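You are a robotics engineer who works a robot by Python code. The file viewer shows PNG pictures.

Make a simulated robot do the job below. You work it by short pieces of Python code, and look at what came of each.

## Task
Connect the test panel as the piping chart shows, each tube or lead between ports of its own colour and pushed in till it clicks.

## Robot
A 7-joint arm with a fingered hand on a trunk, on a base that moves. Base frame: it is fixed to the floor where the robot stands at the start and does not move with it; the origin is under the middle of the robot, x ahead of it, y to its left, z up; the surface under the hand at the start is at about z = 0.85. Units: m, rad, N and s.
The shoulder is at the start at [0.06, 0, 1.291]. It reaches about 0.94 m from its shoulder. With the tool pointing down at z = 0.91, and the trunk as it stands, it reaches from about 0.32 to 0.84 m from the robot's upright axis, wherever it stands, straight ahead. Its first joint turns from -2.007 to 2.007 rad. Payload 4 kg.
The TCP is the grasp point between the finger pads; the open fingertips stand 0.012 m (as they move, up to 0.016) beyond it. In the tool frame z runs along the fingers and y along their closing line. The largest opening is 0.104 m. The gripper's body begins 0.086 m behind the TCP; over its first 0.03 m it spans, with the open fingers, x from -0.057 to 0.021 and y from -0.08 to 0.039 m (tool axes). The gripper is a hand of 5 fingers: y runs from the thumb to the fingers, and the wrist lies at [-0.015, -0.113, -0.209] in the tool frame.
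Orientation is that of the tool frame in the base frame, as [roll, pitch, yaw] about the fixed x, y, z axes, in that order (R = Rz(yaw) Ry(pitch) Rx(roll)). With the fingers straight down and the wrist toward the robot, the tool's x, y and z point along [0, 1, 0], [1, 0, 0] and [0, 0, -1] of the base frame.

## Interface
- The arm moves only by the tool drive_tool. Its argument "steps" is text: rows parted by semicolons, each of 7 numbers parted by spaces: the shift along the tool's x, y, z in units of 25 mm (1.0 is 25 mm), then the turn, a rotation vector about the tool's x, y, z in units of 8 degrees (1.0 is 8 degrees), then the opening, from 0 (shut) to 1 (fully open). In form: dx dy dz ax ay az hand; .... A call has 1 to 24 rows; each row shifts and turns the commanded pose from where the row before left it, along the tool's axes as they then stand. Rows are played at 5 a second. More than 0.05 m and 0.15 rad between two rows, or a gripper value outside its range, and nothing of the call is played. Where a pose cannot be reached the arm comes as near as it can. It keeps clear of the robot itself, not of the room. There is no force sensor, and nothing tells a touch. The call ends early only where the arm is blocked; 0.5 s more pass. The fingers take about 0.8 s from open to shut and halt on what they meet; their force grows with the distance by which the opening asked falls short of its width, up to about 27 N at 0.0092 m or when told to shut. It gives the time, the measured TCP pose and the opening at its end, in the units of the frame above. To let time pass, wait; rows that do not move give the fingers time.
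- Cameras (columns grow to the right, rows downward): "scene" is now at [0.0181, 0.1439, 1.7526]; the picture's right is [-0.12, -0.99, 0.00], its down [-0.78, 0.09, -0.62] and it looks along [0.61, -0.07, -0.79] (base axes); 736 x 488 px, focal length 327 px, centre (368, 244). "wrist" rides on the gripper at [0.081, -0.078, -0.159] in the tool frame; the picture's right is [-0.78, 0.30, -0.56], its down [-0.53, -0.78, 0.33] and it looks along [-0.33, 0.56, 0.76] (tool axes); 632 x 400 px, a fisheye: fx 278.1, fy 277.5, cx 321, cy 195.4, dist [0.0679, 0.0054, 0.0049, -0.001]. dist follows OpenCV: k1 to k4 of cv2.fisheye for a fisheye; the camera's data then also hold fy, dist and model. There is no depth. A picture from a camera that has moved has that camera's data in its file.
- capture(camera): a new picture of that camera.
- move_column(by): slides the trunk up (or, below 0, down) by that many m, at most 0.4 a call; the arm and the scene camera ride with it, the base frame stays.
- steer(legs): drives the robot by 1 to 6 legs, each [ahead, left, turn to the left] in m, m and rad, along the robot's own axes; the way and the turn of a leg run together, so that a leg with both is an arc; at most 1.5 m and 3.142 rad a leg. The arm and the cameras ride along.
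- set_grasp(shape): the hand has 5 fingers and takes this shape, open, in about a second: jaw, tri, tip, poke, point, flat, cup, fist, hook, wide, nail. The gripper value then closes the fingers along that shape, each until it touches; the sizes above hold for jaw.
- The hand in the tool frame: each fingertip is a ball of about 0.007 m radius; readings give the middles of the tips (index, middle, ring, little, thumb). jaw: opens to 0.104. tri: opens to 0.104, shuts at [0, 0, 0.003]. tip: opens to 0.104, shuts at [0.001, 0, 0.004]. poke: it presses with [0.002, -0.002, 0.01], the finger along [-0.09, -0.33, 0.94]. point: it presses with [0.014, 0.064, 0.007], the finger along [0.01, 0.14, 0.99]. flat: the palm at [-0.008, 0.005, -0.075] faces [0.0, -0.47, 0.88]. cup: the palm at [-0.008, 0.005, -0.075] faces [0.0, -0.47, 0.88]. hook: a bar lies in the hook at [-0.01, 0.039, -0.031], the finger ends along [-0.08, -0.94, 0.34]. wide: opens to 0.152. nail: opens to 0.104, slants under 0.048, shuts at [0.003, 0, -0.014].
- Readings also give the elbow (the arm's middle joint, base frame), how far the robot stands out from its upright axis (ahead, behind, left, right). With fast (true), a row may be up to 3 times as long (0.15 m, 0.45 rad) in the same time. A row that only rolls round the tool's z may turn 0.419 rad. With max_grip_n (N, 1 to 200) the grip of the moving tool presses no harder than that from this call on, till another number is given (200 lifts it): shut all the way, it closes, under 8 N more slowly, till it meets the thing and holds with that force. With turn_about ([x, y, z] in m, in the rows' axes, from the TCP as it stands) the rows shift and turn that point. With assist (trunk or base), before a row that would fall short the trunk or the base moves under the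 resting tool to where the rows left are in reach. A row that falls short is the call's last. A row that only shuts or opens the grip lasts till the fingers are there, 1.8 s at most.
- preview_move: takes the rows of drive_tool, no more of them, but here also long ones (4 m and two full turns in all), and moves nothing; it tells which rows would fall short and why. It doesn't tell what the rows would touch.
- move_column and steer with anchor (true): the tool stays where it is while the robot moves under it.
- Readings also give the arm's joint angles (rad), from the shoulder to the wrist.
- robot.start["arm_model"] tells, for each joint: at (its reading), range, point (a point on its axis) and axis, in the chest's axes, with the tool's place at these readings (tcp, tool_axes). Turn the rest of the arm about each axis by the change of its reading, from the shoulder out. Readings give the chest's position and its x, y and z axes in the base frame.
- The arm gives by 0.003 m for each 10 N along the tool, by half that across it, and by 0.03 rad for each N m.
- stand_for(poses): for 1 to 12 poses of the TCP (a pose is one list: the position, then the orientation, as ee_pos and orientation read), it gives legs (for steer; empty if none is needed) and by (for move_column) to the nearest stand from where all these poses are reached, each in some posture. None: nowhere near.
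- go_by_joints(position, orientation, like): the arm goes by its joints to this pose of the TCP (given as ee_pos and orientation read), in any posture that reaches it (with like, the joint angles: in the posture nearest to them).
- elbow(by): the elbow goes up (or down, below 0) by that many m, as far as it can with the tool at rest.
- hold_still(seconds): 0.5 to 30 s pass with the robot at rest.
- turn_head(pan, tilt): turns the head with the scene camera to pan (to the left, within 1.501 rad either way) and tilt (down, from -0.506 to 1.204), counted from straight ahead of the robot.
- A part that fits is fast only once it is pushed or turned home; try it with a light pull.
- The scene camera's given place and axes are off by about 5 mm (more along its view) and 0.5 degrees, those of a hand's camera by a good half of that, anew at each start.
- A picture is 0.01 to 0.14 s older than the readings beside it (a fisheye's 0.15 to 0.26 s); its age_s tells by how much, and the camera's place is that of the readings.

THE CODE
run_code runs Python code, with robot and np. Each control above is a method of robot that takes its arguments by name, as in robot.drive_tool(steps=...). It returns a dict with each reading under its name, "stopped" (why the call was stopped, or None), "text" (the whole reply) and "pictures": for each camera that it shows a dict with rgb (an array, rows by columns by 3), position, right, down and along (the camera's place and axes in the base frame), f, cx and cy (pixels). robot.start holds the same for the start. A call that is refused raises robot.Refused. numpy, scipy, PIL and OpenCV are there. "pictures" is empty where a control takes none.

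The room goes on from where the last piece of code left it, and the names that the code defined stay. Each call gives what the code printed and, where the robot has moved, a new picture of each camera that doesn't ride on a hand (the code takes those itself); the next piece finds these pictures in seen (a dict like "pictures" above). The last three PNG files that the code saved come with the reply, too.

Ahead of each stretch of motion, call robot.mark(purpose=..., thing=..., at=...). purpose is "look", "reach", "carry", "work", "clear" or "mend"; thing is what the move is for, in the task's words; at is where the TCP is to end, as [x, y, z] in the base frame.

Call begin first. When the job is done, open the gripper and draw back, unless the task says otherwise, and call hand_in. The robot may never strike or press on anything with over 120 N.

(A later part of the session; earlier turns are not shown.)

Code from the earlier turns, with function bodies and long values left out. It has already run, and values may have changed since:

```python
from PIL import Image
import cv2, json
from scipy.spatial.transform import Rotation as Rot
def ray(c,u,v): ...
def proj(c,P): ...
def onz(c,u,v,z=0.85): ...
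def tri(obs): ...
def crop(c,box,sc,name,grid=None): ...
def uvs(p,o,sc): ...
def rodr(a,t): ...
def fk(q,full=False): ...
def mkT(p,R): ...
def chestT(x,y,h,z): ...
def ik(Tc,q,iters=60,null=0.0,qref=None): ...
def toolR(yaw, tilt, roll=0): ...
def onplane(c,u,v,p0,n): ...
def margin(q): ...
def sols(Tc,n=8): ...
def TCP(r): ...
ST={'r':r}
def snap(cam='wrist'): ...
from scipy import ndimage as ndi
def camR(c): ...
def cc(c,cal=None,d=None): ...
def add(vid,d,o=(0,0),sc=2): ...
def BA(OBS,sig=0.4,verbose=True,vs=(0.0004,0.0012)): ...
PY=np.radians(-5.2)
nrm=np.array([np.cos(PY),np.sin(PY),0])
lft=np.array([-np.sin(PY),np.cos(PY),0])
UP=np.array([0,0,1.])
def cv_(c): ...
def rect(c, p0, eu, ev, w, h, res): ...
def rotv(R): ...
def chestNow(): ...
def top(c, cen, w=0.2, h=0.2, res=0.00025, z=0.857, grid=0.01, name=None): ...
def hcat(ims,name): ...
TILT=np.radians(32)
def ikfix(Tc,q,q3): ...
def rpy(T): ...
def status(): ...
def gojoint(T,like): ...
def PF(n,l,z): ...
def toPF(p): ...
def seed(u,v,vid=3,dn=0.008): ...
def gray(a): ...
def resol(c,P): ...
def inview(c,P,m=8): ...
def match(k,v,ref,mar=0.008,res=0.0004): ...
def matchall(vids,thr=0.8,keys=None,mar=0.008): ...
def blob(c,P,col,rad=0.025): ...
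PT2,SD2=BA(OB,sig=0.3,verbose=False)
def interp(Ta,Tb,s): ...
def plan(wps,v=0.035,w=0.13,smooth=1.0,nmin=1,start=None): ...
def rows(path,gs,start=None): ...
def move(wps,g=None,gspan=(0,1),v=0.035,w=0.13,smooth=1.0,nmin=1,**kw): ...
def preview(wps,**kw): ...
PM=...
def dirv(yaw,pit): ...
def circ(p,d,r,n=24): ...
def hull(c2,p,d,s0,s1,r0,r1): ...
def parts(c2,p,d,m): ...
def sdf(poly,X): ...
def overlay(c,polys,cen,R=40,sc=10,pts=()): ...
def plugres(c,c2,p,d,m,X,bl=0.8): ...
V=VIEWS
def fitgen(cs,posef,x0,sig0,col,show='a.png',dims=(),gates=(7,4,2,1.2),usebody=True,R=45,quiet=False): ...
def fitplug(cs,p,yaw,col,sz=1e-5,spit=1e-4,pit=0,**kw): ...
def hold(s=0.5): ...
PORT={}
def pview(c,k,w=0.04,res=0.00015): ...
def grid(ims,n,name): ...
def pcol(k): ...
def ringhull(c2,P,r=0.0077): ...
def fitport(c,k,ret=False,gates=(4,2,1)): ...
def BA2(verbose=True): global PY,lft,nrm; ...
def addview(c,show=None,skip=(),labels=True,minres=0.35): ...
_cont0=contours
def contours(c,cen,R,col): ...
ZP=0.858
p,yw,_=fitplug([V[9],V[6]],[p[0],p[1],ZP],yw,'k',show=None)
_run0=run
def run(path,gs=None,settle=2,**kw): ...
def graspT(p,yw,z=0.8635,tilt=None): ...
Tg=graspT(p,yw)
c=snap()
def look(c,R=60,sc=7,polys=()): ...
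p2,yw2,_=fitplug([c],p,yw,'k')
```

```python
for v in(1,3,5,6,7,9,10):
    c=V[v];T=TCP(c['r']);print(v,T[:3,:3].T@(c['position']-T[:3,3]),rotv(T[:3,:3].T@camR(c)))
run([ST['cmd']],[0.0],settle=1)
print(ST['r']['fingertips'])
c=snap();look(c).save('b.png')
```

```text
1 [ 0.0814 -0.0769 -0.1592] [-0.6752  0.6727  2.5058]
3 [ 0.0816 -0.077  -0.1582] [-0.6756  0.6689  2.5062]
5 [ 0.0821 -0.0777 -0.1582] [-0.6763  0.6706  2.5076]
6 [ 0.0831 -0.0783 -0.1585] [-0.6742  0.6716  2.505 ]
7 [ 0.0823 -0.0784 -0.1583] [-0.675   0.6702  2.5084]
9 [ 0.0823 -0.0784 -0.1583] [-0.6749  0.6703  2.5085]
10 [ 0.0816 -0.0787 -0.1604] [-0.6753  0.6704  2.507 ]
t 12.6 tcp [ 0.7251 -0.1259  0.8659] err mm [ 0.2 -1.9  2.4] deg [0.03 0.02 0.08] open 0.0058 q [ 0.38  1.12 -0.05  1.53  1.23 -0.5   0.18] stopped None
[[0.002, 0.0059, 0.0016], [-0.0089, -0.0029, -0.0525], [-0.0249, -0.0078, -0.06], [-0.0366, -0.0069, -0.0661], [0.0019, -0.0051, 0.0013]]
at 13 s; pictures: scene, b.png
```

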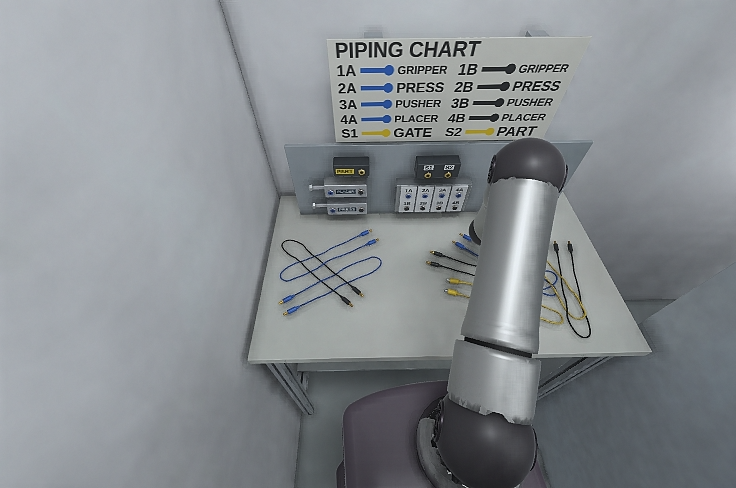

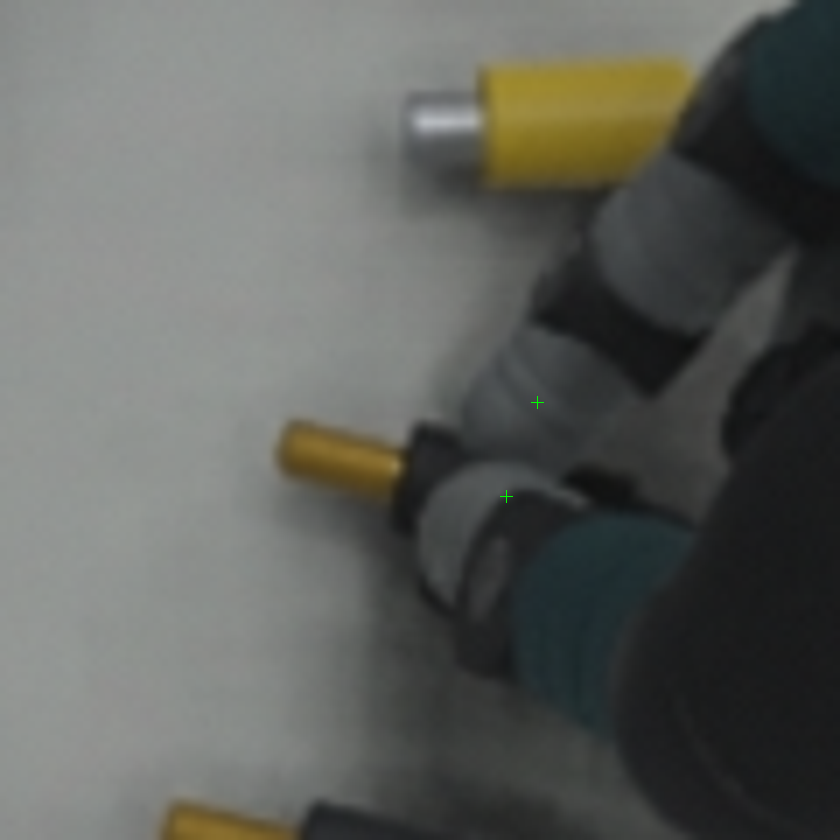

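```python
robot.mark(purpose='mend',thing='black tube plug',at=[0.725,-0.124,0.8595])
Tg=graspT(p2,np.radians(-9.5),0.8595)
run([ST['cmd'],ST['cmd'],interp(ST['cmd'],Tg,0.5),Tg],[0.15,0.25,0.25,0.25],settle=2)
print(ST['r']['fingertips'])
c=snap();i1=look(c)
run([Tg]*4,[0.2,0.15,0.10,0.05],settle=2)
print(ST['r']['fingertips'])
c=snap();hcat([i1,look(c)],'a.png')
```

```text
t 14.7 tcp [ 0.7239 -0.1248  0.8617] err mm [-0.9 -1.2  2.2] deg [0.11 0.19 0.04] open 0.0258 q [ 0.38  1.13 -0.05  1.52  1.24 -0.5   0.18] stopped None
[[-0.0004, 0.0207, 0.0038], [-0.0093, -0.0041, -0.0476], [-0.0246, -0.0071, -0.0562], [-0.036, -0.009, -0.0622], [-0.0001, -0.0215, 0.0033]]
t 16.5 tcp [ 0.7253 -0.1247  0.8611] err mm [ 0.5 -1.1  1.6] deg [0.11 0.19 0.04] open 0.0141 q [ 0.38  1.13 -0.05  1.52  1.24 -0.5   0.18] stopped None
[[0.0018, 0.0079, 0.0009], [-0.0078, -0.0023, -0.0583], [-0.0245, -0.0055, -0.0655], [-0.0375, -0.0063, -0.0698], [0.0014, -0.0101, 0.0013]]
at 17 s; pictures: scene, a.png
```

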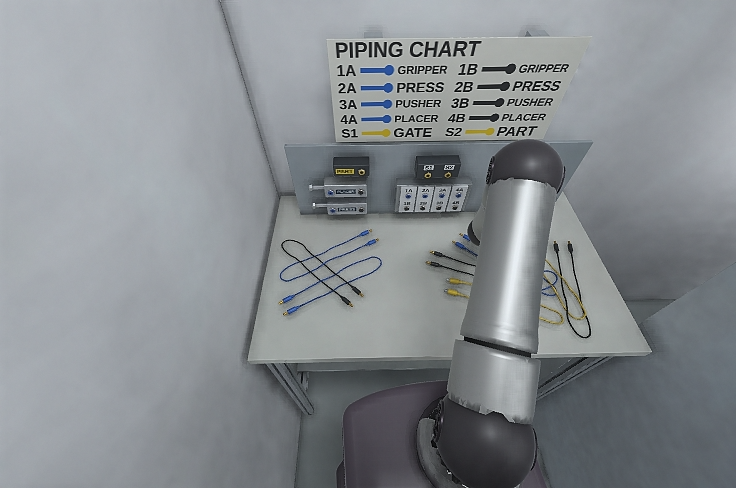

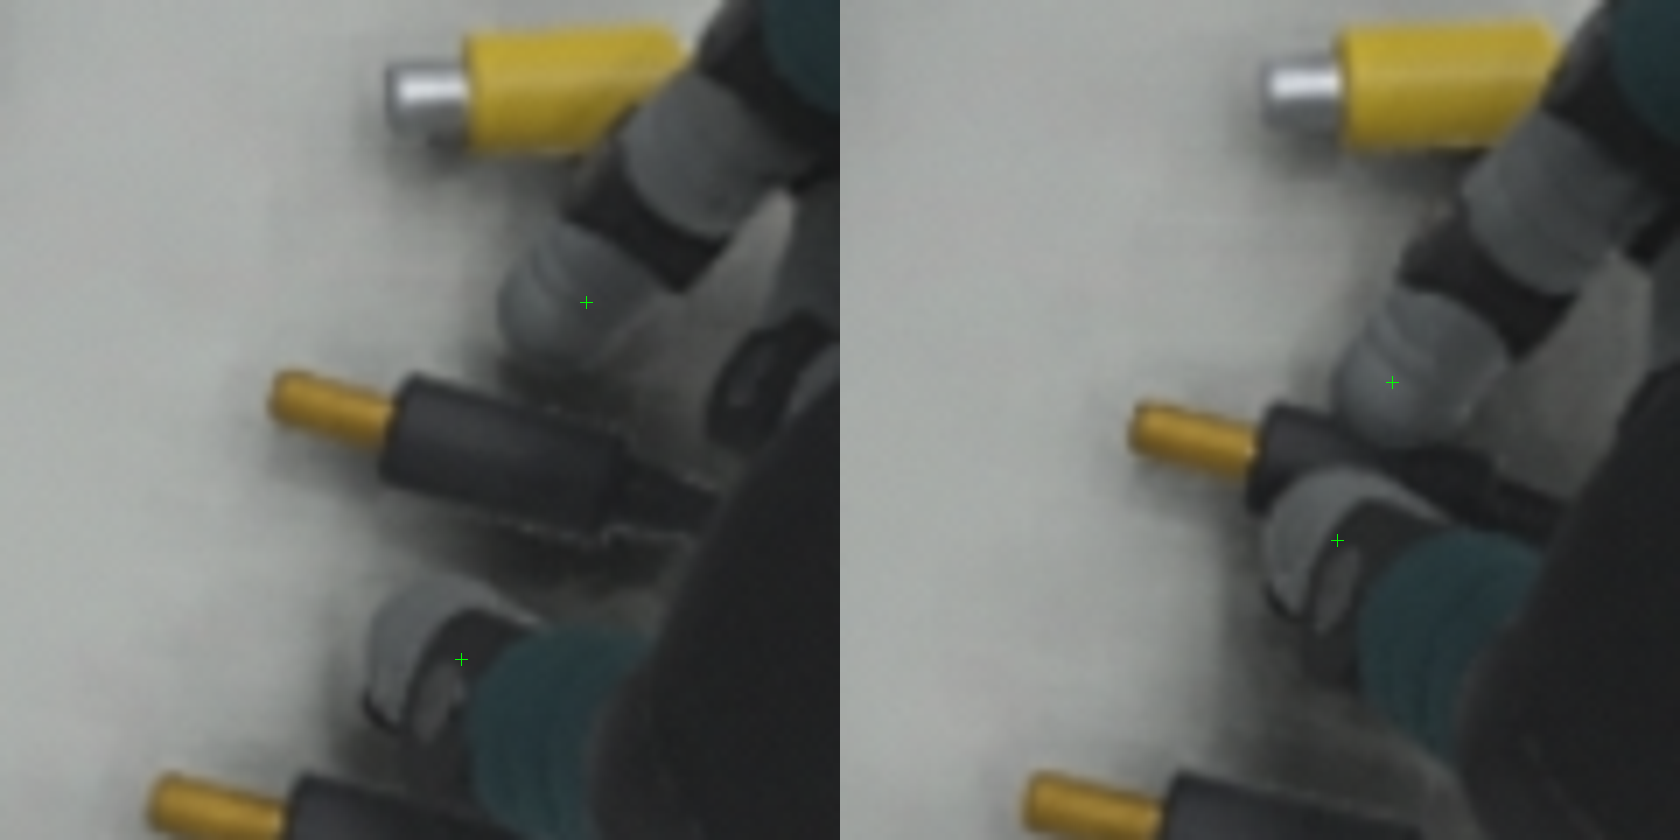

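```python
robot.mark(purpose='carry',thing='black tube plug',at=[0.725,-0.124,0.885])
Tl=Tg.copy();Tl[2,3]+=0.025
cg=c
move([Tl],v=0.008)
print(ST['r']['fingertips'])
c=snap();hcat([look(cg),look(c)],'a.png')
```

```text
t 18.5 tcp [ 0.7251 -0.1246  0.8851] err mm [ 0.3 -1.   0.6] deg [0.26 0.22 0.01] open 0.0051 q [ 0.37  1.07 -0.05  1.55  1.3  -0.49  0.12] stopped None
[[0.001, 0.0094, 0.0041], [-0.0087, -0.0043, -0.0488], [-0.025, -0.0076, -0.0558], [-0.0361, -0.0075, -0.062], [-0.0006, -0.0114, 0.0041]]
at 18 s; pictures: scene, a.png
```

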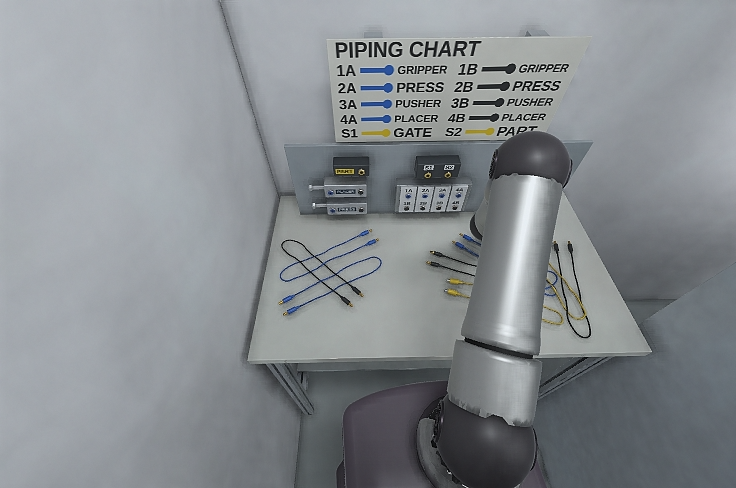

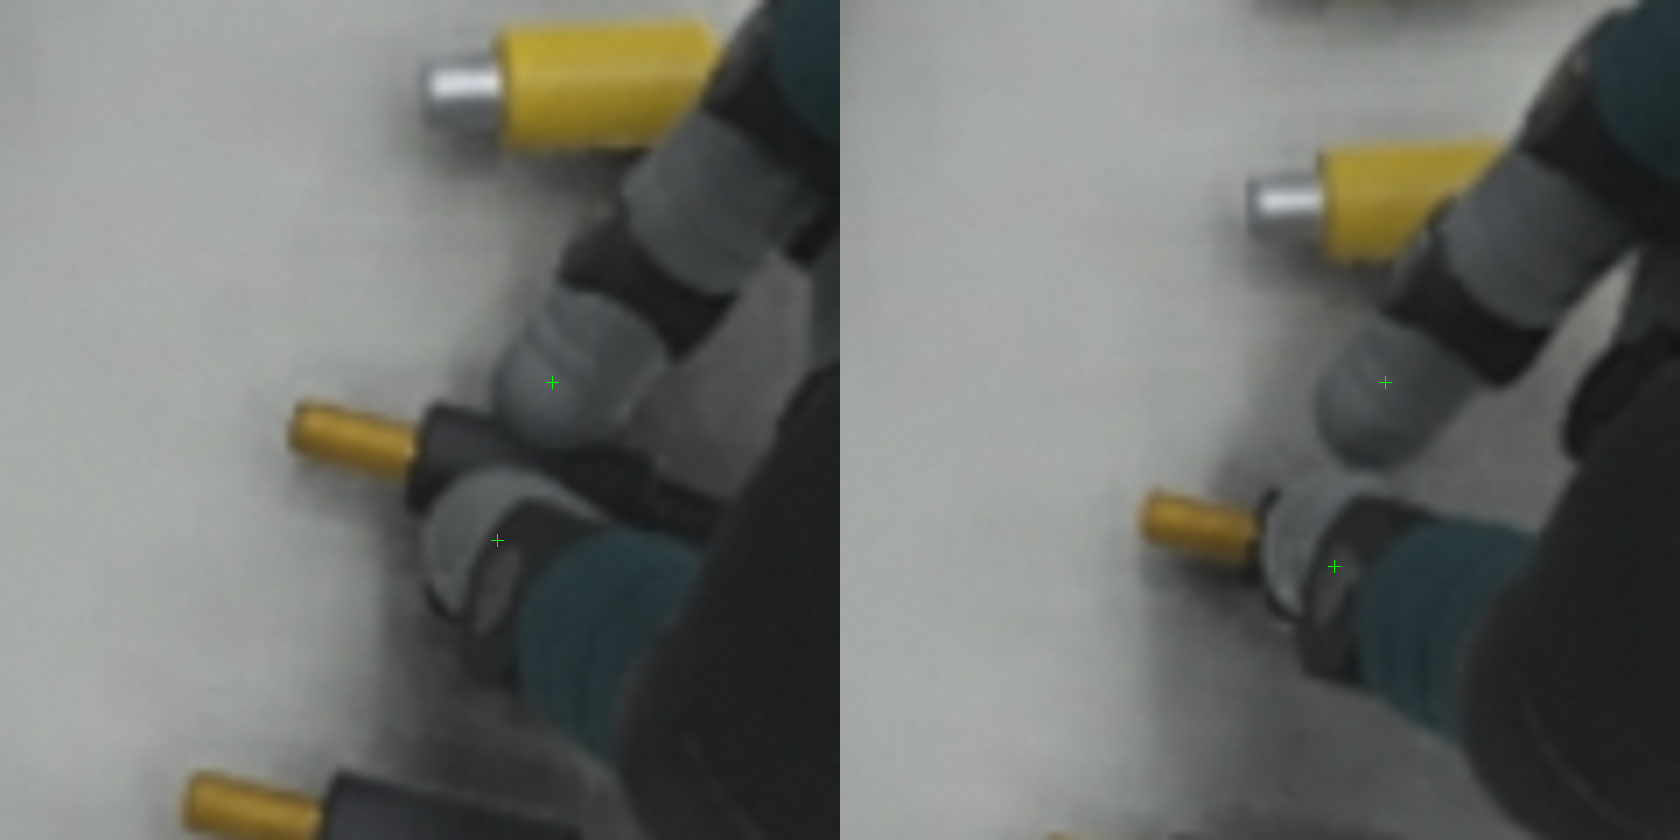

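```python
robot.mark(purpose='mend',thing='black tube plug',at=[0.725,-0.124,0.89])
ST['r']=robot.set_grasp(shape='nail');ST['g']=1.0;status();print(ST['r']['fingertips'])
run([ST['cmd']]*3,[0.7,0.45,0.25],settle=3)
print(ST['r']['fingertips'])
c=snap();look(c,70,8).save('a.png');crop(c,(0,0,632,400),2,'b.png')
```

```text
t 19.4 tcp [ 0.7252 -0.1246  0.8851] err mm [ 0.4 -1.   0.6] deg [0.26 0.22 0.01] open 0.091 q [ 0.37  1.07 -0.05  1.55  1.3  -0.49  0.12] stopped None
[[0.001, 0.0574, 0.0016], [-0.0089, -0.0031, -0.047], [-0.0256, -0.0069, -0.0552], [-0.0369, -0.007, -0.0625], [0.0, -0.0601, 0.0011]]
t 22.7 tcp [ 0.7252 -0.1246  0.8851] err mm [ 0.4 -1.   0.6] deg [0.26 0.22 0.01] open 0.0256 q [ 0.37  1.07 -0.05  1.55  1.3  -0.49  0.12] stopped None
[[0.0016, 0.0197, -0.0138], [-0.0093, -0.0037, -0.0476], [-0.0248, -0.0066, -0.0557], [-0.0369, -0.007, -0.0625], [0.0019, -0.0214, -0.015]]
at 23 s; pictures: scene, a.png, b.png
```

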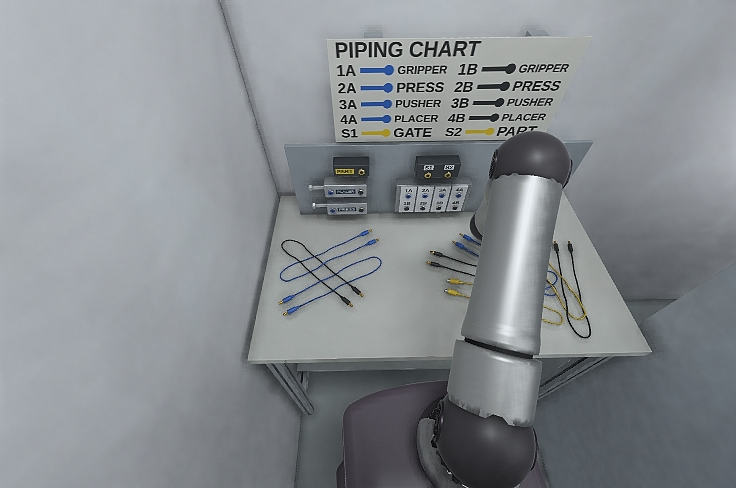

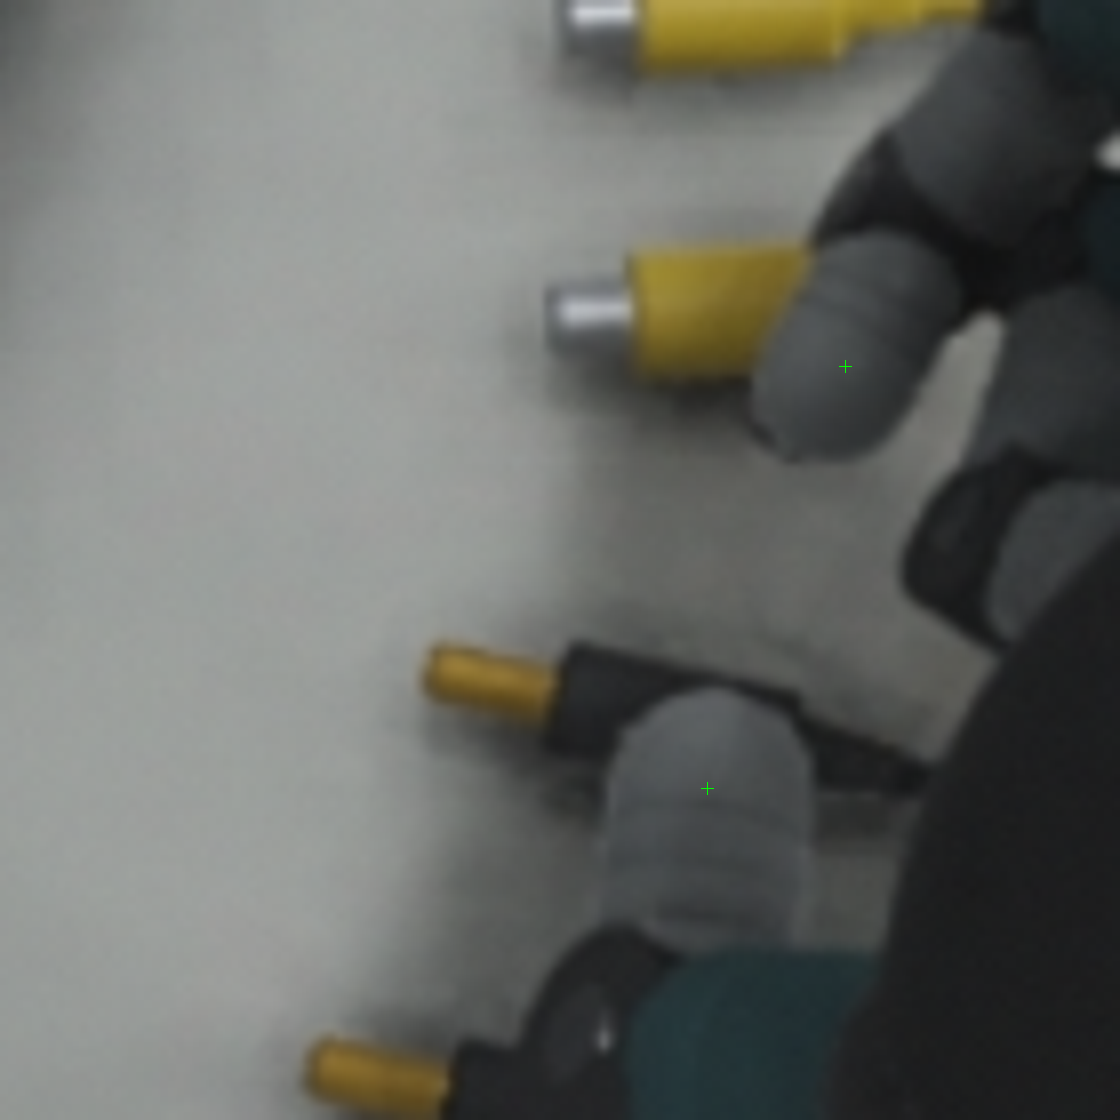

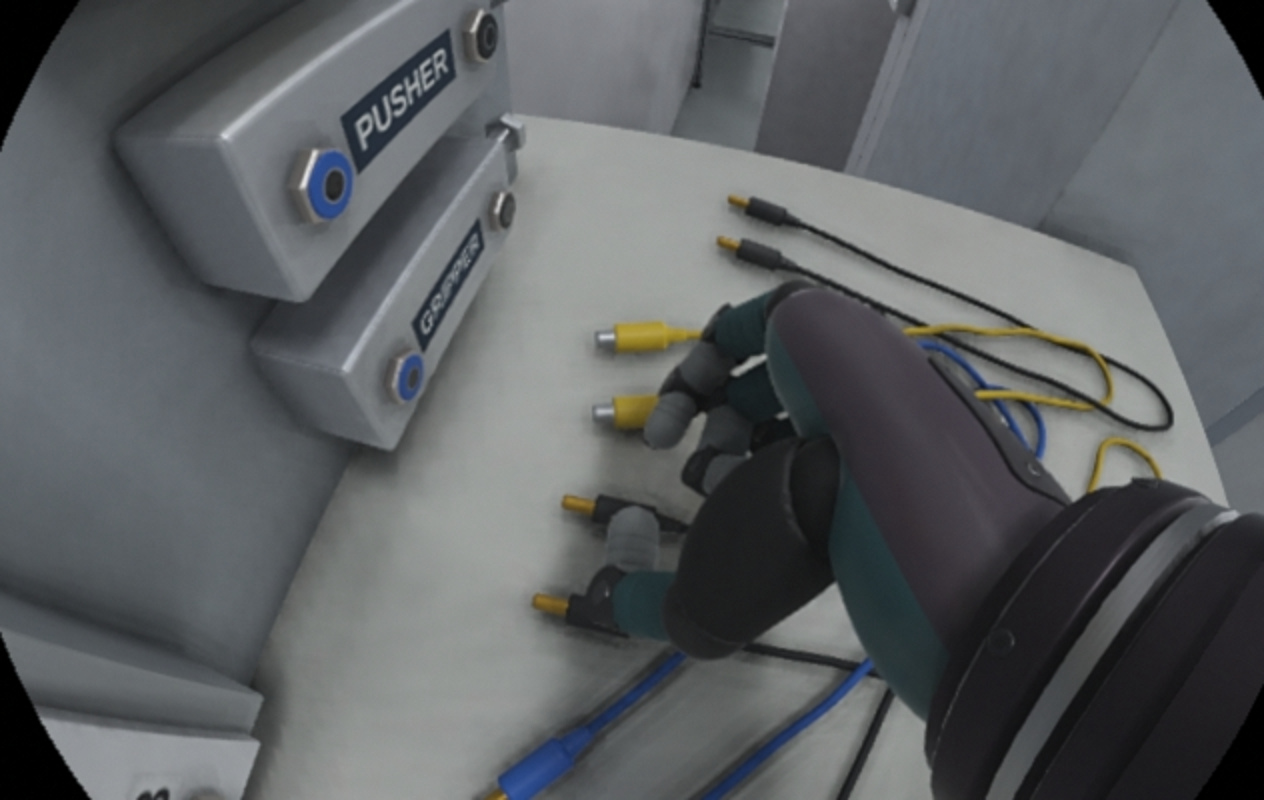

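```python
MT=mkT([0.082,-0.0779,-0.1588],Rot.from_rotvec([-0.6753,0.6706,2.5068]).as_matrix())
def camTool():
    R=MT[:3,:3];c=dict(V[-1]);c.update(position=MT[:3,3],right=R[:,0],down=R[:,1],along=R[:,2],R0=R,cam='wrist');c.pop('d',None);return cc(c)
ct=camTool()
T=TCP(c['r']);cen=proj(cv_(c),T[:3,3]+T[:3,:3]@[0.01,0,0.008]);o=(int(cen[0])-70,int(cen[1])-70)
for n,px,x in[('thumbtip',(707,790),0.002),('thumbIPcap',(590,1030),0.010),('idxtip',(835,385),0.002),('idxDIP',(920,230),0.002),('idxDIPcap',(850,200),0.009),('midDIPcap',(945,525),-0.0025),('mid',(1060,380),-0.0095)]:
    print(n,onplane(ct,*uvs(px,o,8),np.array([x,0,0]),np.array([1.,0,0])))
for n,px,x in[('midPIP',(735,400),-0.0095),('idxPIP',(725,335),0.002),('thMCP',(700,620),0.002)]:
    print(n,onplane(ct,*uvs(px,(0,0),2),np.array([x,0,0]),np.array([1.,0,0])))
addview(c);VS={v:(0.0006,0.002) for v in range(6,2000)};VS.update({3:(0.001,0.002),5:(0.001,0.002),6:(0.0008,0.002)});BA2()
p,yw,_=fitplug([c],p2,yw,'k')
```

```text
thumbtip [ 0.002  -0.0191 -0.0133]
thumbIPcap [ 0.01   -0.0431 -0.0233]
idxtip [ 0.002   0.0203 -0.0119]
idxDIP [ 0.002   0.0352 -0.0179]
idxDIPcap [ 0.009   0.0342 -0.0168]
midDIPcap [-0.0025  0.0041 -0.0283]
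mid [-0.0095  0.0224 -0.0283]
midPIP [-0.0095  0.0333 -0.032 ]
idxPIP [ 0.002   0.0549 -0.0326]
thMCP [ 0.002  -0.0486 -0.0576]
wrist [ 0.0009  0.0011  0.0004 -0.0031  0.0044  0.0006] [0.001  0.0009 0.0014 0.0017 0.0018 0.0023] yaw -4.944837666821919
 view 4 18 rms 0.13 [-0.   0.   0.  -0.2 -0.5 -0.3]
 view 5 32 rms 0.09 [-0.6 -1.   0.7  1.  -0.4 -2. ]
 view 6 14 rms 0.10 [-0.2  0.5  0.2 -0.9  0.8 -1.3]
 view 9 5 rms 0.11 [ 0.4  0.6 -0.3 -0.7  0.8 -0.3]
 view 10 2 rms 0.23 [-0.7 -1.  -0.7  2.2 -1.7  0.9]
 view 15 6 rms 0.10 [ 0.4  0.2  0.9 -1.3  0.7  0. ]
{'1A': [0.8092, 0.2271, 0.9718], '1B': [0.8092, 0.2271, 0.9181], '4B': [0.8092, 0.0768, 0.9181], 'S1': [0.809, 0.1797, 1.0519], 'GRIPa': [0.8091, -0.0651, 0.9165], 'GRIPb': [0.8093, -0.153, 0.9165], 'PUSHb': [0.8093, -0.153, 0.9916], 'PRESa': [0.8092, 0.4569, 0.9165], 'GATE': [0.809, -0.1169, 1.0669], 'PART': [0.809, 0.3631, 1.0668]}
plug [ 0.7257 -0.1234  0.858 ] yaw -4.5 pitch -0.0 sd mm [0.1  0.07 0.01] deg [0.3 0. ] [(81, 158)]
at 23 s; pictures: a.png
```

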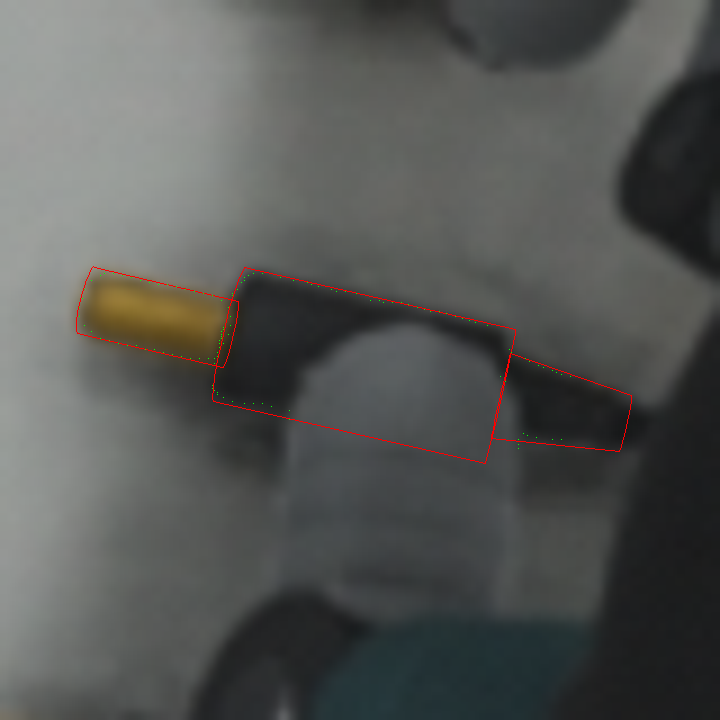

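```python
PIN=np.array([0.002,-0.0005,-0.014]);TILT=np.radians(30)
def pinT(p,yw,tilt=None,roll=0):
    R=toolR(yw,TILT if tilt is None else tilt,roll);return mkT(np.array(p)-R@PIN,R)
p,yw,_=fitplug([c],[0.729,-0.083,ZP],np.radians(-3),'k',show='b.png')
ZT=0.8565
pg=np.r_[p[:2],ZT]-0.003*dirv(yw,0)+0.002*dirv(yw+np.pi/2,0)
Tg=pinT(pg,yw);Ta=pinT(pg+[0,0,0.022],yw)
robot.mark(purpose='reach',thing='black tube plug',at=Tg[:3,3].tolist())
move([Ta,Tg],g=0.22,gspan=(0,0.4),v=0.012,smooth=0.8)
print(ST['r']['fingertips'])
c=snap()
def look(c,R=60,sc=7,polys=()):
    ft=np.array(c['r']['fingertips'])[[0,4]];ct=camTool()
    return overlay(c,polys,proj(ct,PIN+[0.008,0,0.005]),R,sc,proj(ct,ft))
look(c,70,7).save('a.png')
```

```text
plug [ 0.7285 -0.083   0.858 ] yaw -3.8 pitch -0.0 sd mm [0.08 0.08 0.01] deg [0.3 0. ] [(87, 134)]
t 24.9 tcp [ 0.731  -0.0821  0.8455] err mm [ 0.1 -0.4  2.1] deg [ 0.18 -0.03 -0.01] open 0.0231 q [ 0.33  1.14 -0.03  1.56  1.16 -0.51  0.21] stopped None
[[0.0027, 0.0192, -0.0132], [-0.0093, -0.0037, -0.0476], [-0.0253, -0.0074, -0.0549], [-0.0366, -0.0084, -0.062], [0.0034, -0.0189, -0.0143]]
at 25 s; pictures: scene, b.png, a.png
```

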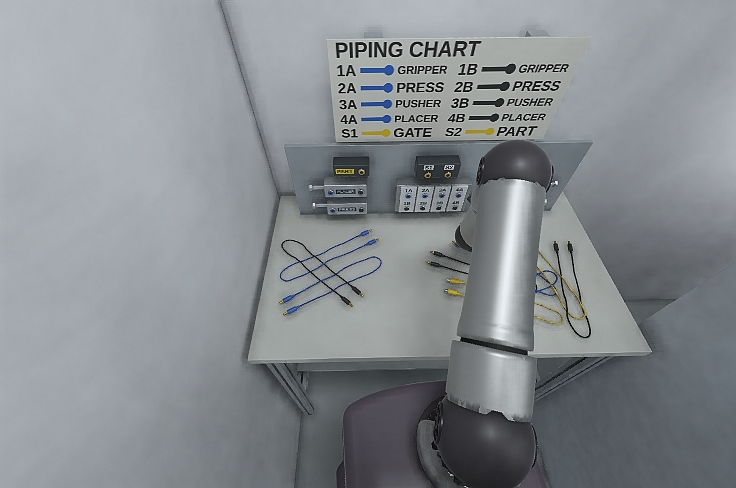

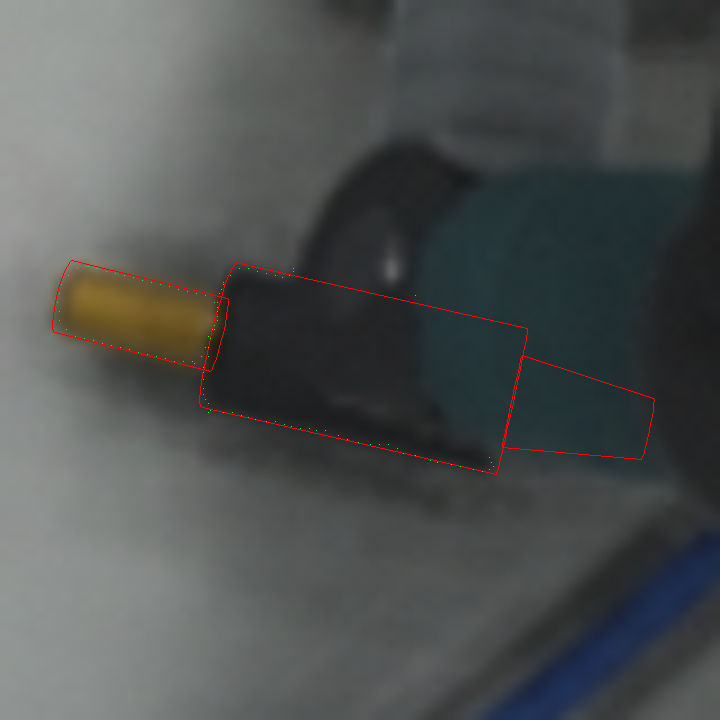

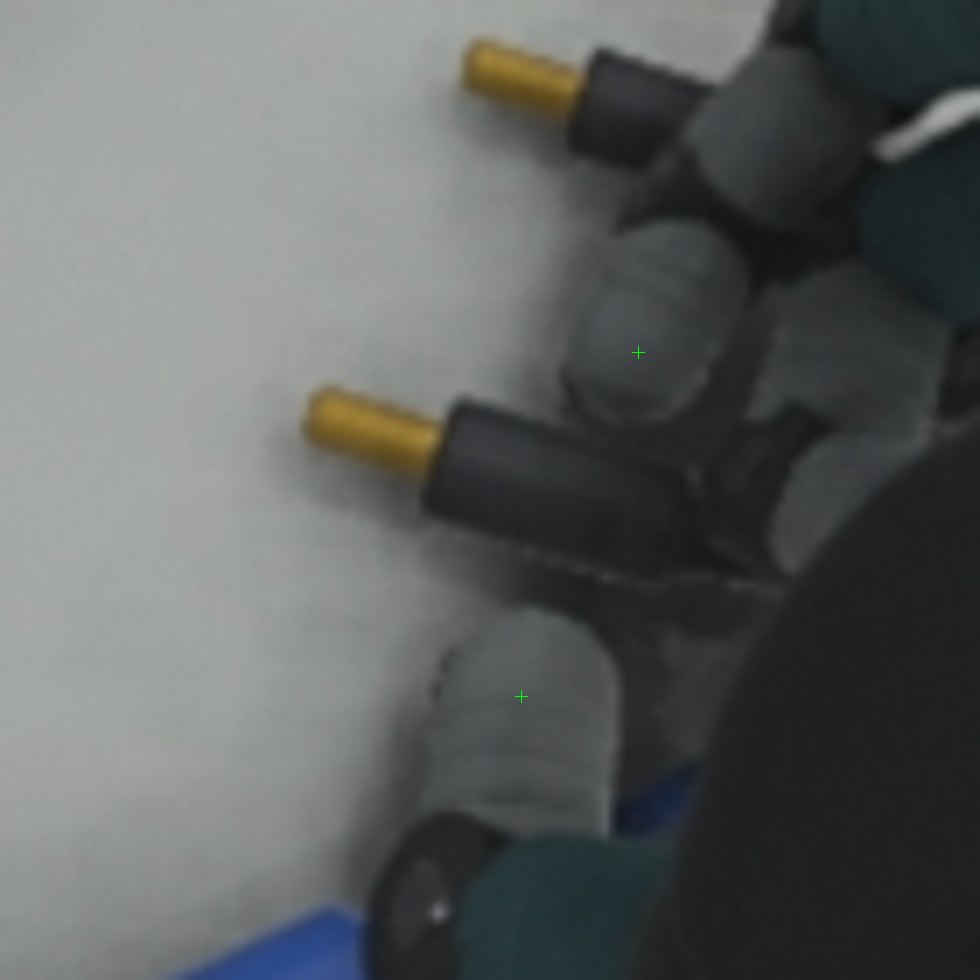

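```python
cpre=c
run([Tg],[0.0],settle=1,max_grip_n=5)
print(ST['r']['fingertips']);cg=snap()
robot.mark(purpose='carry',thing='black tube plug',at=(Tg[:3,3]+[0,0,0.03]).tolist())
Tl=Tg.copy();Tl[2,3]+=0.03
move([Tl],v=0.008)
print(ST['r']['fingertips'])
c=snap();hcat([look(cg),look(c)],'a.png')
```

```text
t 26.8 tcp [ 0.7324 -0.0827  0.8449] err mm [ 1.5 -1.   1.5] deg [ 0.08 -0.03 -0.01] open 0.0063 q [ 0.33  1.14 -0.03  1.56  1.16 -0.52  0.22] stopped None
[[0.0041, 0.0092, -0.0138], [-0.0092, -0.004, -0.0524], [-0.0246, -0.0072, -0.0595], [-0.036, -0.0081, -0.0664], [0.0027, -0.0131, -0.0153]]
t 28.4 tcp [ 0.731  -0.0819  0.8737] err mm [ 0.1 -0.2  0.3] deg [ 0.07 -0.09  0.05] open 0.0062 q [ 0.32  1.07 -0.04  1.59  1.22 -0.5   0.15] stopped None
[[0.0041, 0.0092, -0.0138], [-0.0085, -0.003, -0.0565], [-0.0244, -0.006, -0.0645], [-0.0359, -0.0064, -0.0693], [0.0027, -0.0131, -0.0153]]
at 28 s; pictures: scene, a.png
```

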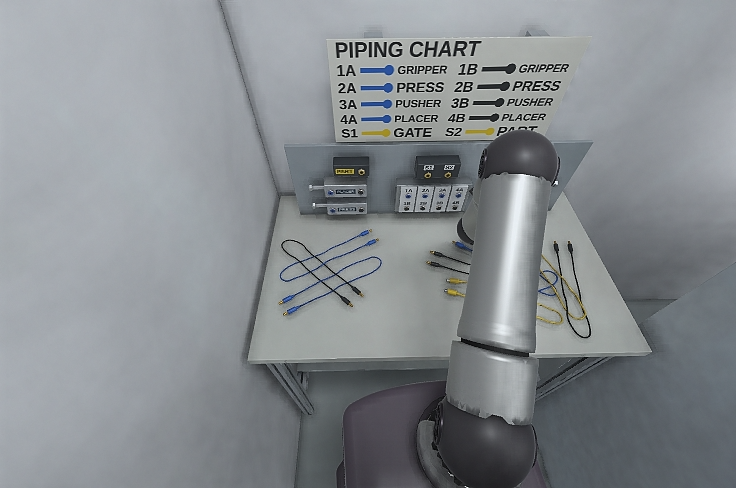

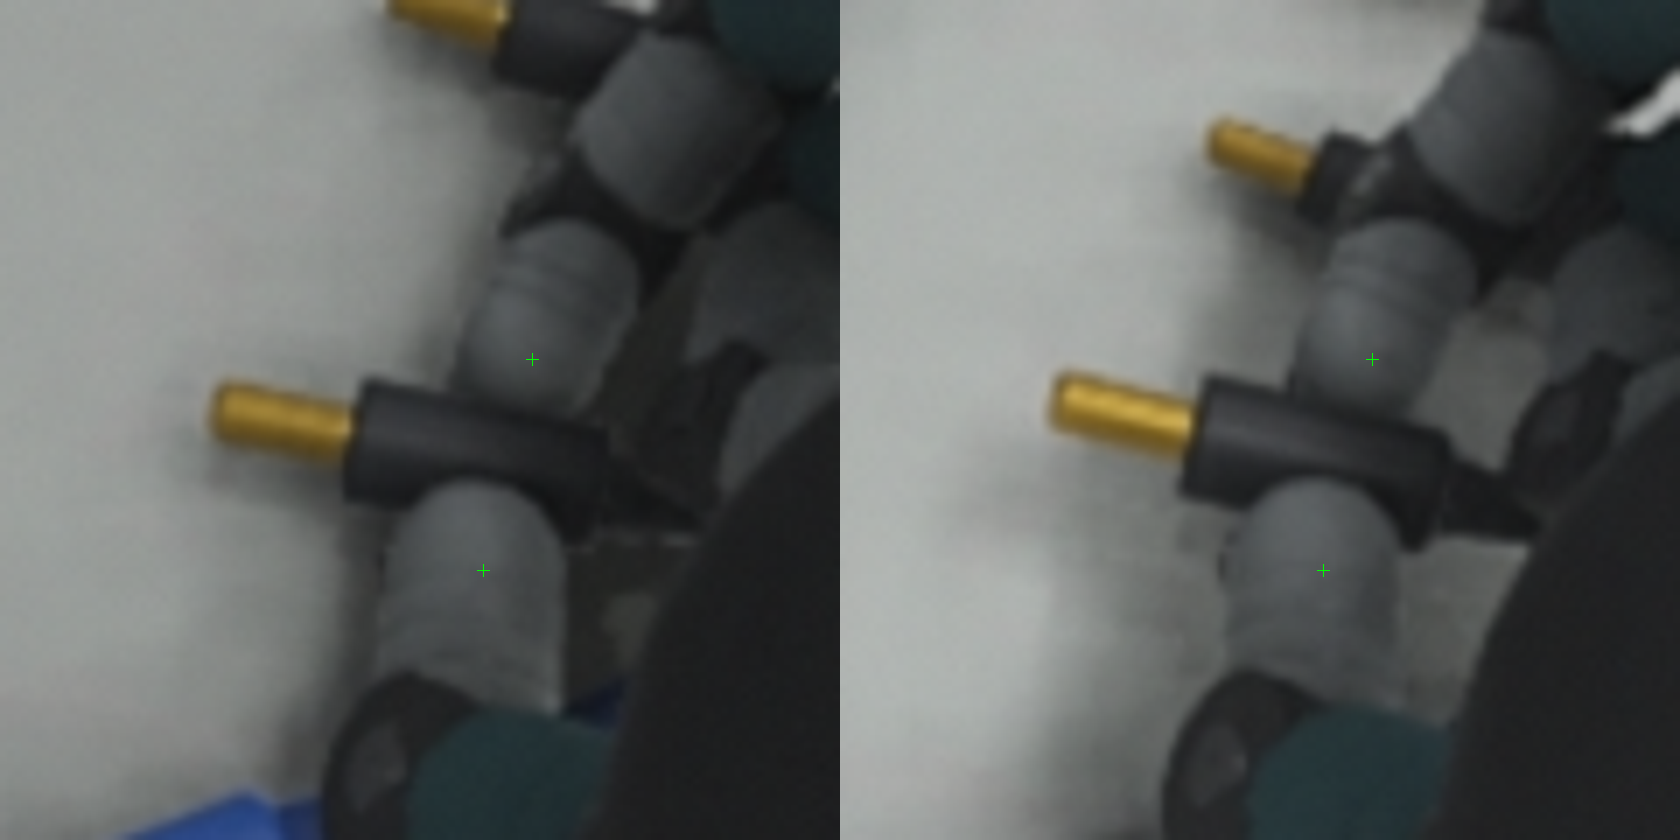

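```python
def inTool(c):
    R=MT[:3,:3];o=dict(c);o.update(position=MT[:3,3],right=R[:,0],down=R[:,1],along=R[:,2],R0=R);o.pop('d',None)
    # express in a level frame that rides on the pinch: x along the nominal plug, z up
    Rn=toolR(0,TILT);o['position']=Rn@(MT[:3,3]-PIN);R=Rn@R;o.update(right=R[:,0],down=R[:,1],along=R[:,2],R0=R);return o
def fithand(c,col,x0=(0.003,0,-0.001,0,0),sig=(0.005,0.002,0.001,0.05,0.2),show='a.png',**kw):
    x,sd,n=fitgen([inTool(c)],lambda x,c:(x[:3],dirv(x[3],x[4])),np.array(x0,float),sig,col,show=show,**kw)
    m=PM['y' if col=='y' else 't'];tip=x[:3]+dirv(x[3],x[4])*(m['hb']+m['lt'])
    ft=(np.array(c['r']['fingertips'])[[0,4]]-PIN)@toolR(0,TILT).T
    print('in hand mm',np.round(x[:3]*1000,1),'yaw,pitch',np.round(np.degrees(x[3:]),1),'sd',np.round(sd[:3]*1000,1),np.round(np.degrees(sd[3:]),1),'tip',np.round(tip*1000,1),n,'tips',np.round(ft*1000,1).tolist())
    return x
fithand(cpre,'k',x0=(0.003,-0.002,-0.002,0,0),sig=(0.005,0.003,0.005,0.2,0.2),show='a.png')
fithand(cpre,'k',x0=(0.003,-0.002,-0.002,0,0),sig=(0.005,0.003,0.0001,0.2,0.001),show=None)
fithand(cg,'k',sig=(0.005,0.003,0.005,0.2,0.2),show='b.png')
fithand(c,'k',sig=(0.005,0.003,0.005,0.2,0.2),show='c.png')
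fithand(c,'k',sig=(0.005,0.003,0.0001,0.2,0.001),show=None)
```

```text
in hand mm [ 3.8 -3.5 -1.9] yaw,pitch [-0.  -1.1] sd [0.2 0.4 0.9] [0.8 1.6] tip [28.8 -3.5 -2.4] [(97, 226)] tips [[1.0, -19.7, -0.3], [1.1, 18.4, 1.0]]
in hand mm [ 3.9 -3.5 -2. ] yaw,pitch [ 0.5 -0. ] sd [0.1 0.1 0.1] [0.2 0.1] tip [28.9 -3.3 -2. ] [(97, 226)] tips [[1.0, -19.7, -0.3], [1.1, 18.4, 1.0]]
in hand mm [ 4.4 -0.  -4.7] yaw,pitch [8.6 4.1] sd [0.1 0.4 0.9] [0.6 1.2] tip [29.1  3.7 -2.9] [(101, 170)] tips [[1.9, -9.7, 0.9], [-0.0, 12.6, 1.5]]
in hand mm [ 3.9  1.9 -0.6] yaw,pitch [6.5 4. ] sd [0.1 0.4 0.8] [1.3 2.7] tip [28.7  4.7  1.2] [(106, 196)] tips [[1.9, -9.7, 0.9], [-0.0, 12.6, 1.5]]
in hand mm [ 3.7  1.7 -1. ] yaw,pitch [4.6 0. ] sd [0.1 0.1 0.1] [0.2 0.1] tip [28.6  3.7 -1. ] [(106, 200)] tips [[1.9, -9.7, 0.9], [-0.0, 12.6, 1.5]]
at 28 s; pictures: a.png, b.png, c.png
```

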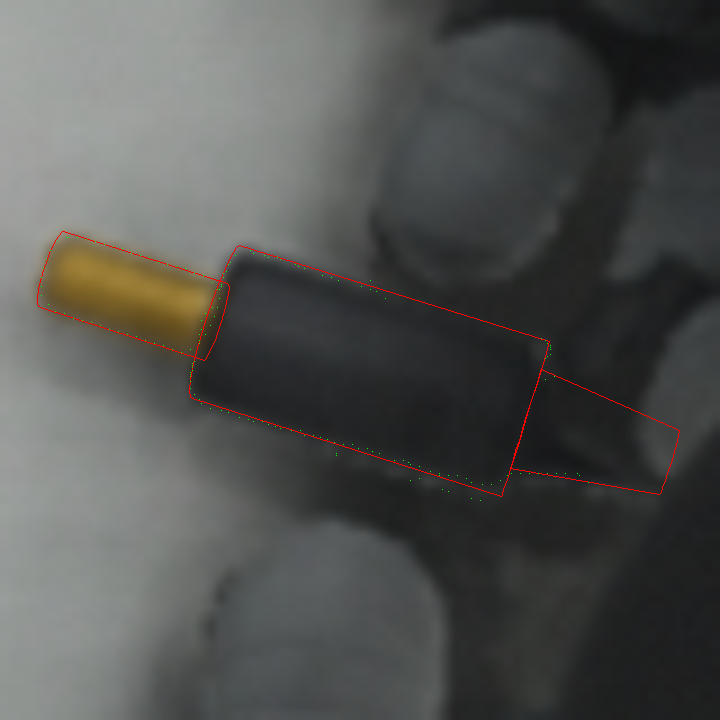

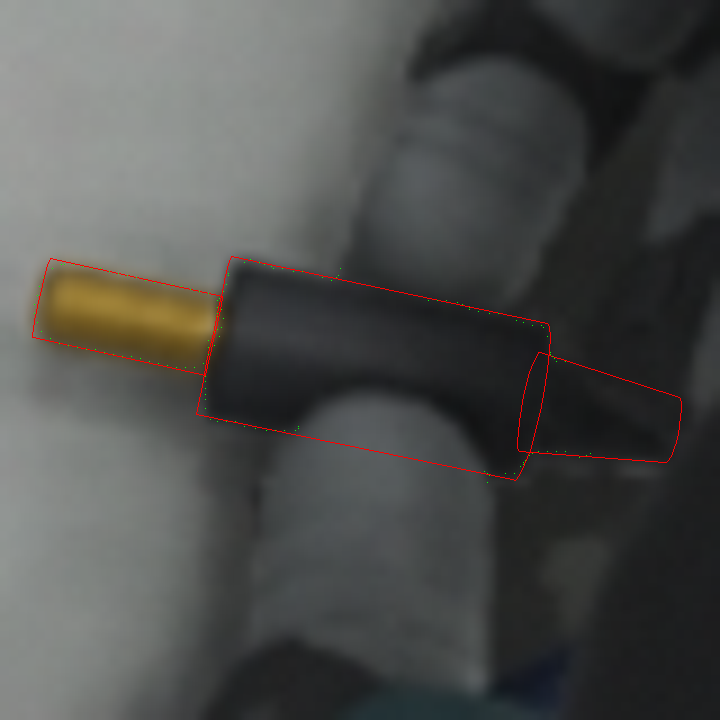

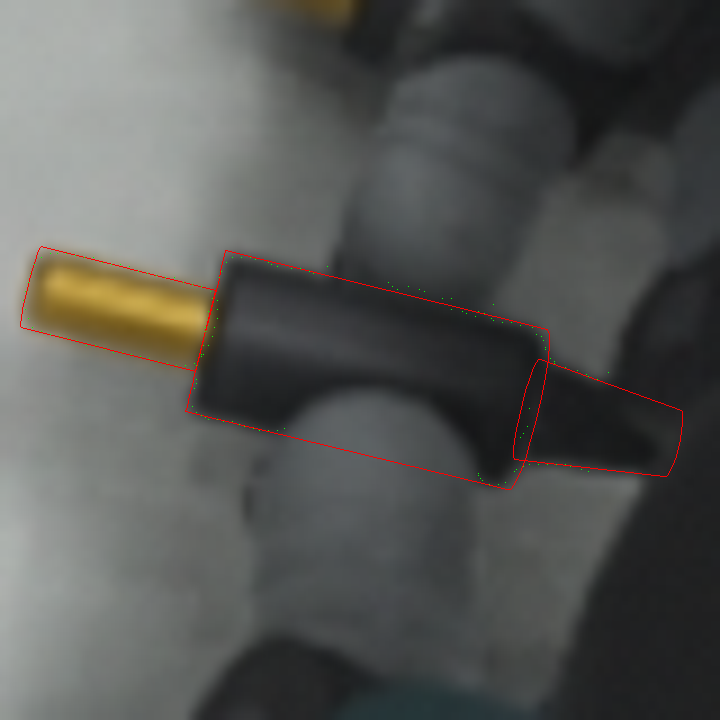

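```python
def plugTool(x,col='k'):
    Rn=toolR(0,TILT);m=PM['y' if col=='y' else 't'];d=dirv(x[3],x[4])
    return Rn.T@(x[:3]+d*(m['hb']+m['lt']))+PIN,Rn.T@d
def portT(k,x,gap,roll=0,off=(0,0),pit=0):
    tip,d=plugTool(x,pcol(k))
    R=rodr(UP,PY)@rodr([0,1,0],-pit)@rodr([1,0,0],roll)@rodr([0,1,0],x[4])@rodr(UP,-x[3])@toolR(0,TILT)
    return mkT(PORT[k]-(gap+0.0005)*nrm+off[0]*lft+off[1]*UP-R@tip,R)
def toolSeen(c):
    a=cv_(c);b=camTool()
    return mkT(a['position'],np.c_[a['right'],a['down'],a['along']])@np.linalg.inv(mkT(b['position'],np.c_[b['right'],b['down'],b['along']]))
def report(c,k,x):
    T=toolSeen(c);tip,d=plugTool(x,pcol(k));e=toPF(T[:3,:3]@tip+T[:3,3])-toPF(PORT[k])+[0.0005,0,0];dd=toPF(T[:3,:3]@d)
    print('tip rel. port (n,l,z) mm',np.round(e*1000,1),'dir yaw,pitch',np.round(np.degrees([np.arctan2(dd[1],dd[0]),np.arcsin(dd[2])]),1),'seen-cmd',np.round((toPF(T[:3,3])-toPF(ST['cmd'][:3,3]))*1000,1),np.round(np.degrees(rotv(T[:3,:3]@ST['cmd'][:3,:3].T)),2));return e
H=np.array([0.0038,0.0017,-0.001,np.radians(5.5),np.radians(2)])
Tq=portT('1B',H,0.015)
W1_=ST['cmd'].copy();W1_[:3,3]+=[-0.005,0.02,0.04]
W2_=portT('1B',H,0.05);W2_[:3,3]+=[0,-0.02,0.01]
print(preview([W1_,W2_,Tq]))
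robot.mark(purpose='carry',thing='black tube plug to 1B',at=Tq[:3,3].tolist())
move([W1_,W2_,Tq],v=0.03,max_grip_n=15)
c=snap();addview(c);BA2()
H=fithand(c,'k',sig=(0.005,0.003,0.001,0.2,0.1));report(c,'1B',H)
crop(c,(0,0,632,400),2,'b.png')
```

```text
every row is in reach
fingertips at the last pose, as now bent (base frame): [[0.782, 0.149, 0.92], [0.753, 0.167, 0.951], [0.736, 0.173, 0.951], [0.724, 0.175, 0.95], [0.784, 0.171, 0.921]]
t 31.8 tcp [0.7868 0.1571 0.9056] err mm [ 0.7 -0.5 -0.4] deg [-0.12 -0.16  0.32] open 0.0049 q [-0.04  1.08  0.2   1.41  1.83 -0.98 -0.13] stopped None
wrist [ 0.0007  0.0011  0.0007 -0.0036  0.0051  0.002 ] [0.0009 0.0009 0.0014 0.0016 0.0017 0.0018] yaw -4.981830103785271
 view 5 32 rms 0.10 [-0.4 -1.1  0.9  1.  -0.5 -2. ]
 view 6 14 rms 0.11 [-0.3  0.3  0.1 -0.6  0.8 -1.1]
 view 9 5 rms 0.12 [ 0.4  0.4 -0.4 -0.2  0.8 -0.2]
 view 10 2 rms 0.24 [-0.7 -1.2 -0.8  2.7 -1.7  1.1]
 view 15 6 rms 0.10 [ 0.4 -0.   0.8 -0.9  0.7  0.1]
 view 19 8 rms 0.10 [ 0.1  0.8  0.1 -1.8  1.   0.5]
{'1A': [0.809, 0.2263, 0.9726], '1B': [0.8093, 0.2264, 0.919], '4B': [0.8091, 0.0767, 0.919], 'S1': [0.8092, 0.1794, 1.052], 'GRIPa': [0.8091, -0.0649, 0.9167], 'GRIPb': [0.8092, -0.1526, 0.9168], 'PUSHb': [0.8092, -0.1526, 0.9917], 'PRESa': [0.8091, 0.4557, 0.9168], 'GATE': [0.8092, -0.1169, 1.0668], 'PART': [0.8091, 0.3628, 1.0668]}
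in hand mm [ 4.1  2.1 -0.9] yaw,pitch [-0.5  8.8] sd [0.1 0.3 0.7] [0.6 1.3] tip [28.8  1.9  3. ] [(102, 170)] tips [[2.4, -8.4, -0.1], [-0.0, 12.6, 1.5]]
tip rel. port (n,l,z) mm [-15.9   0.2   1.1] dir yaw,pitch [-5.6  7.1] seen-cmd [-0.6  1.  -1.2] [-0.11 -0.23  0.32]
at 32 s; pictures: scene, a.png, b.png
```

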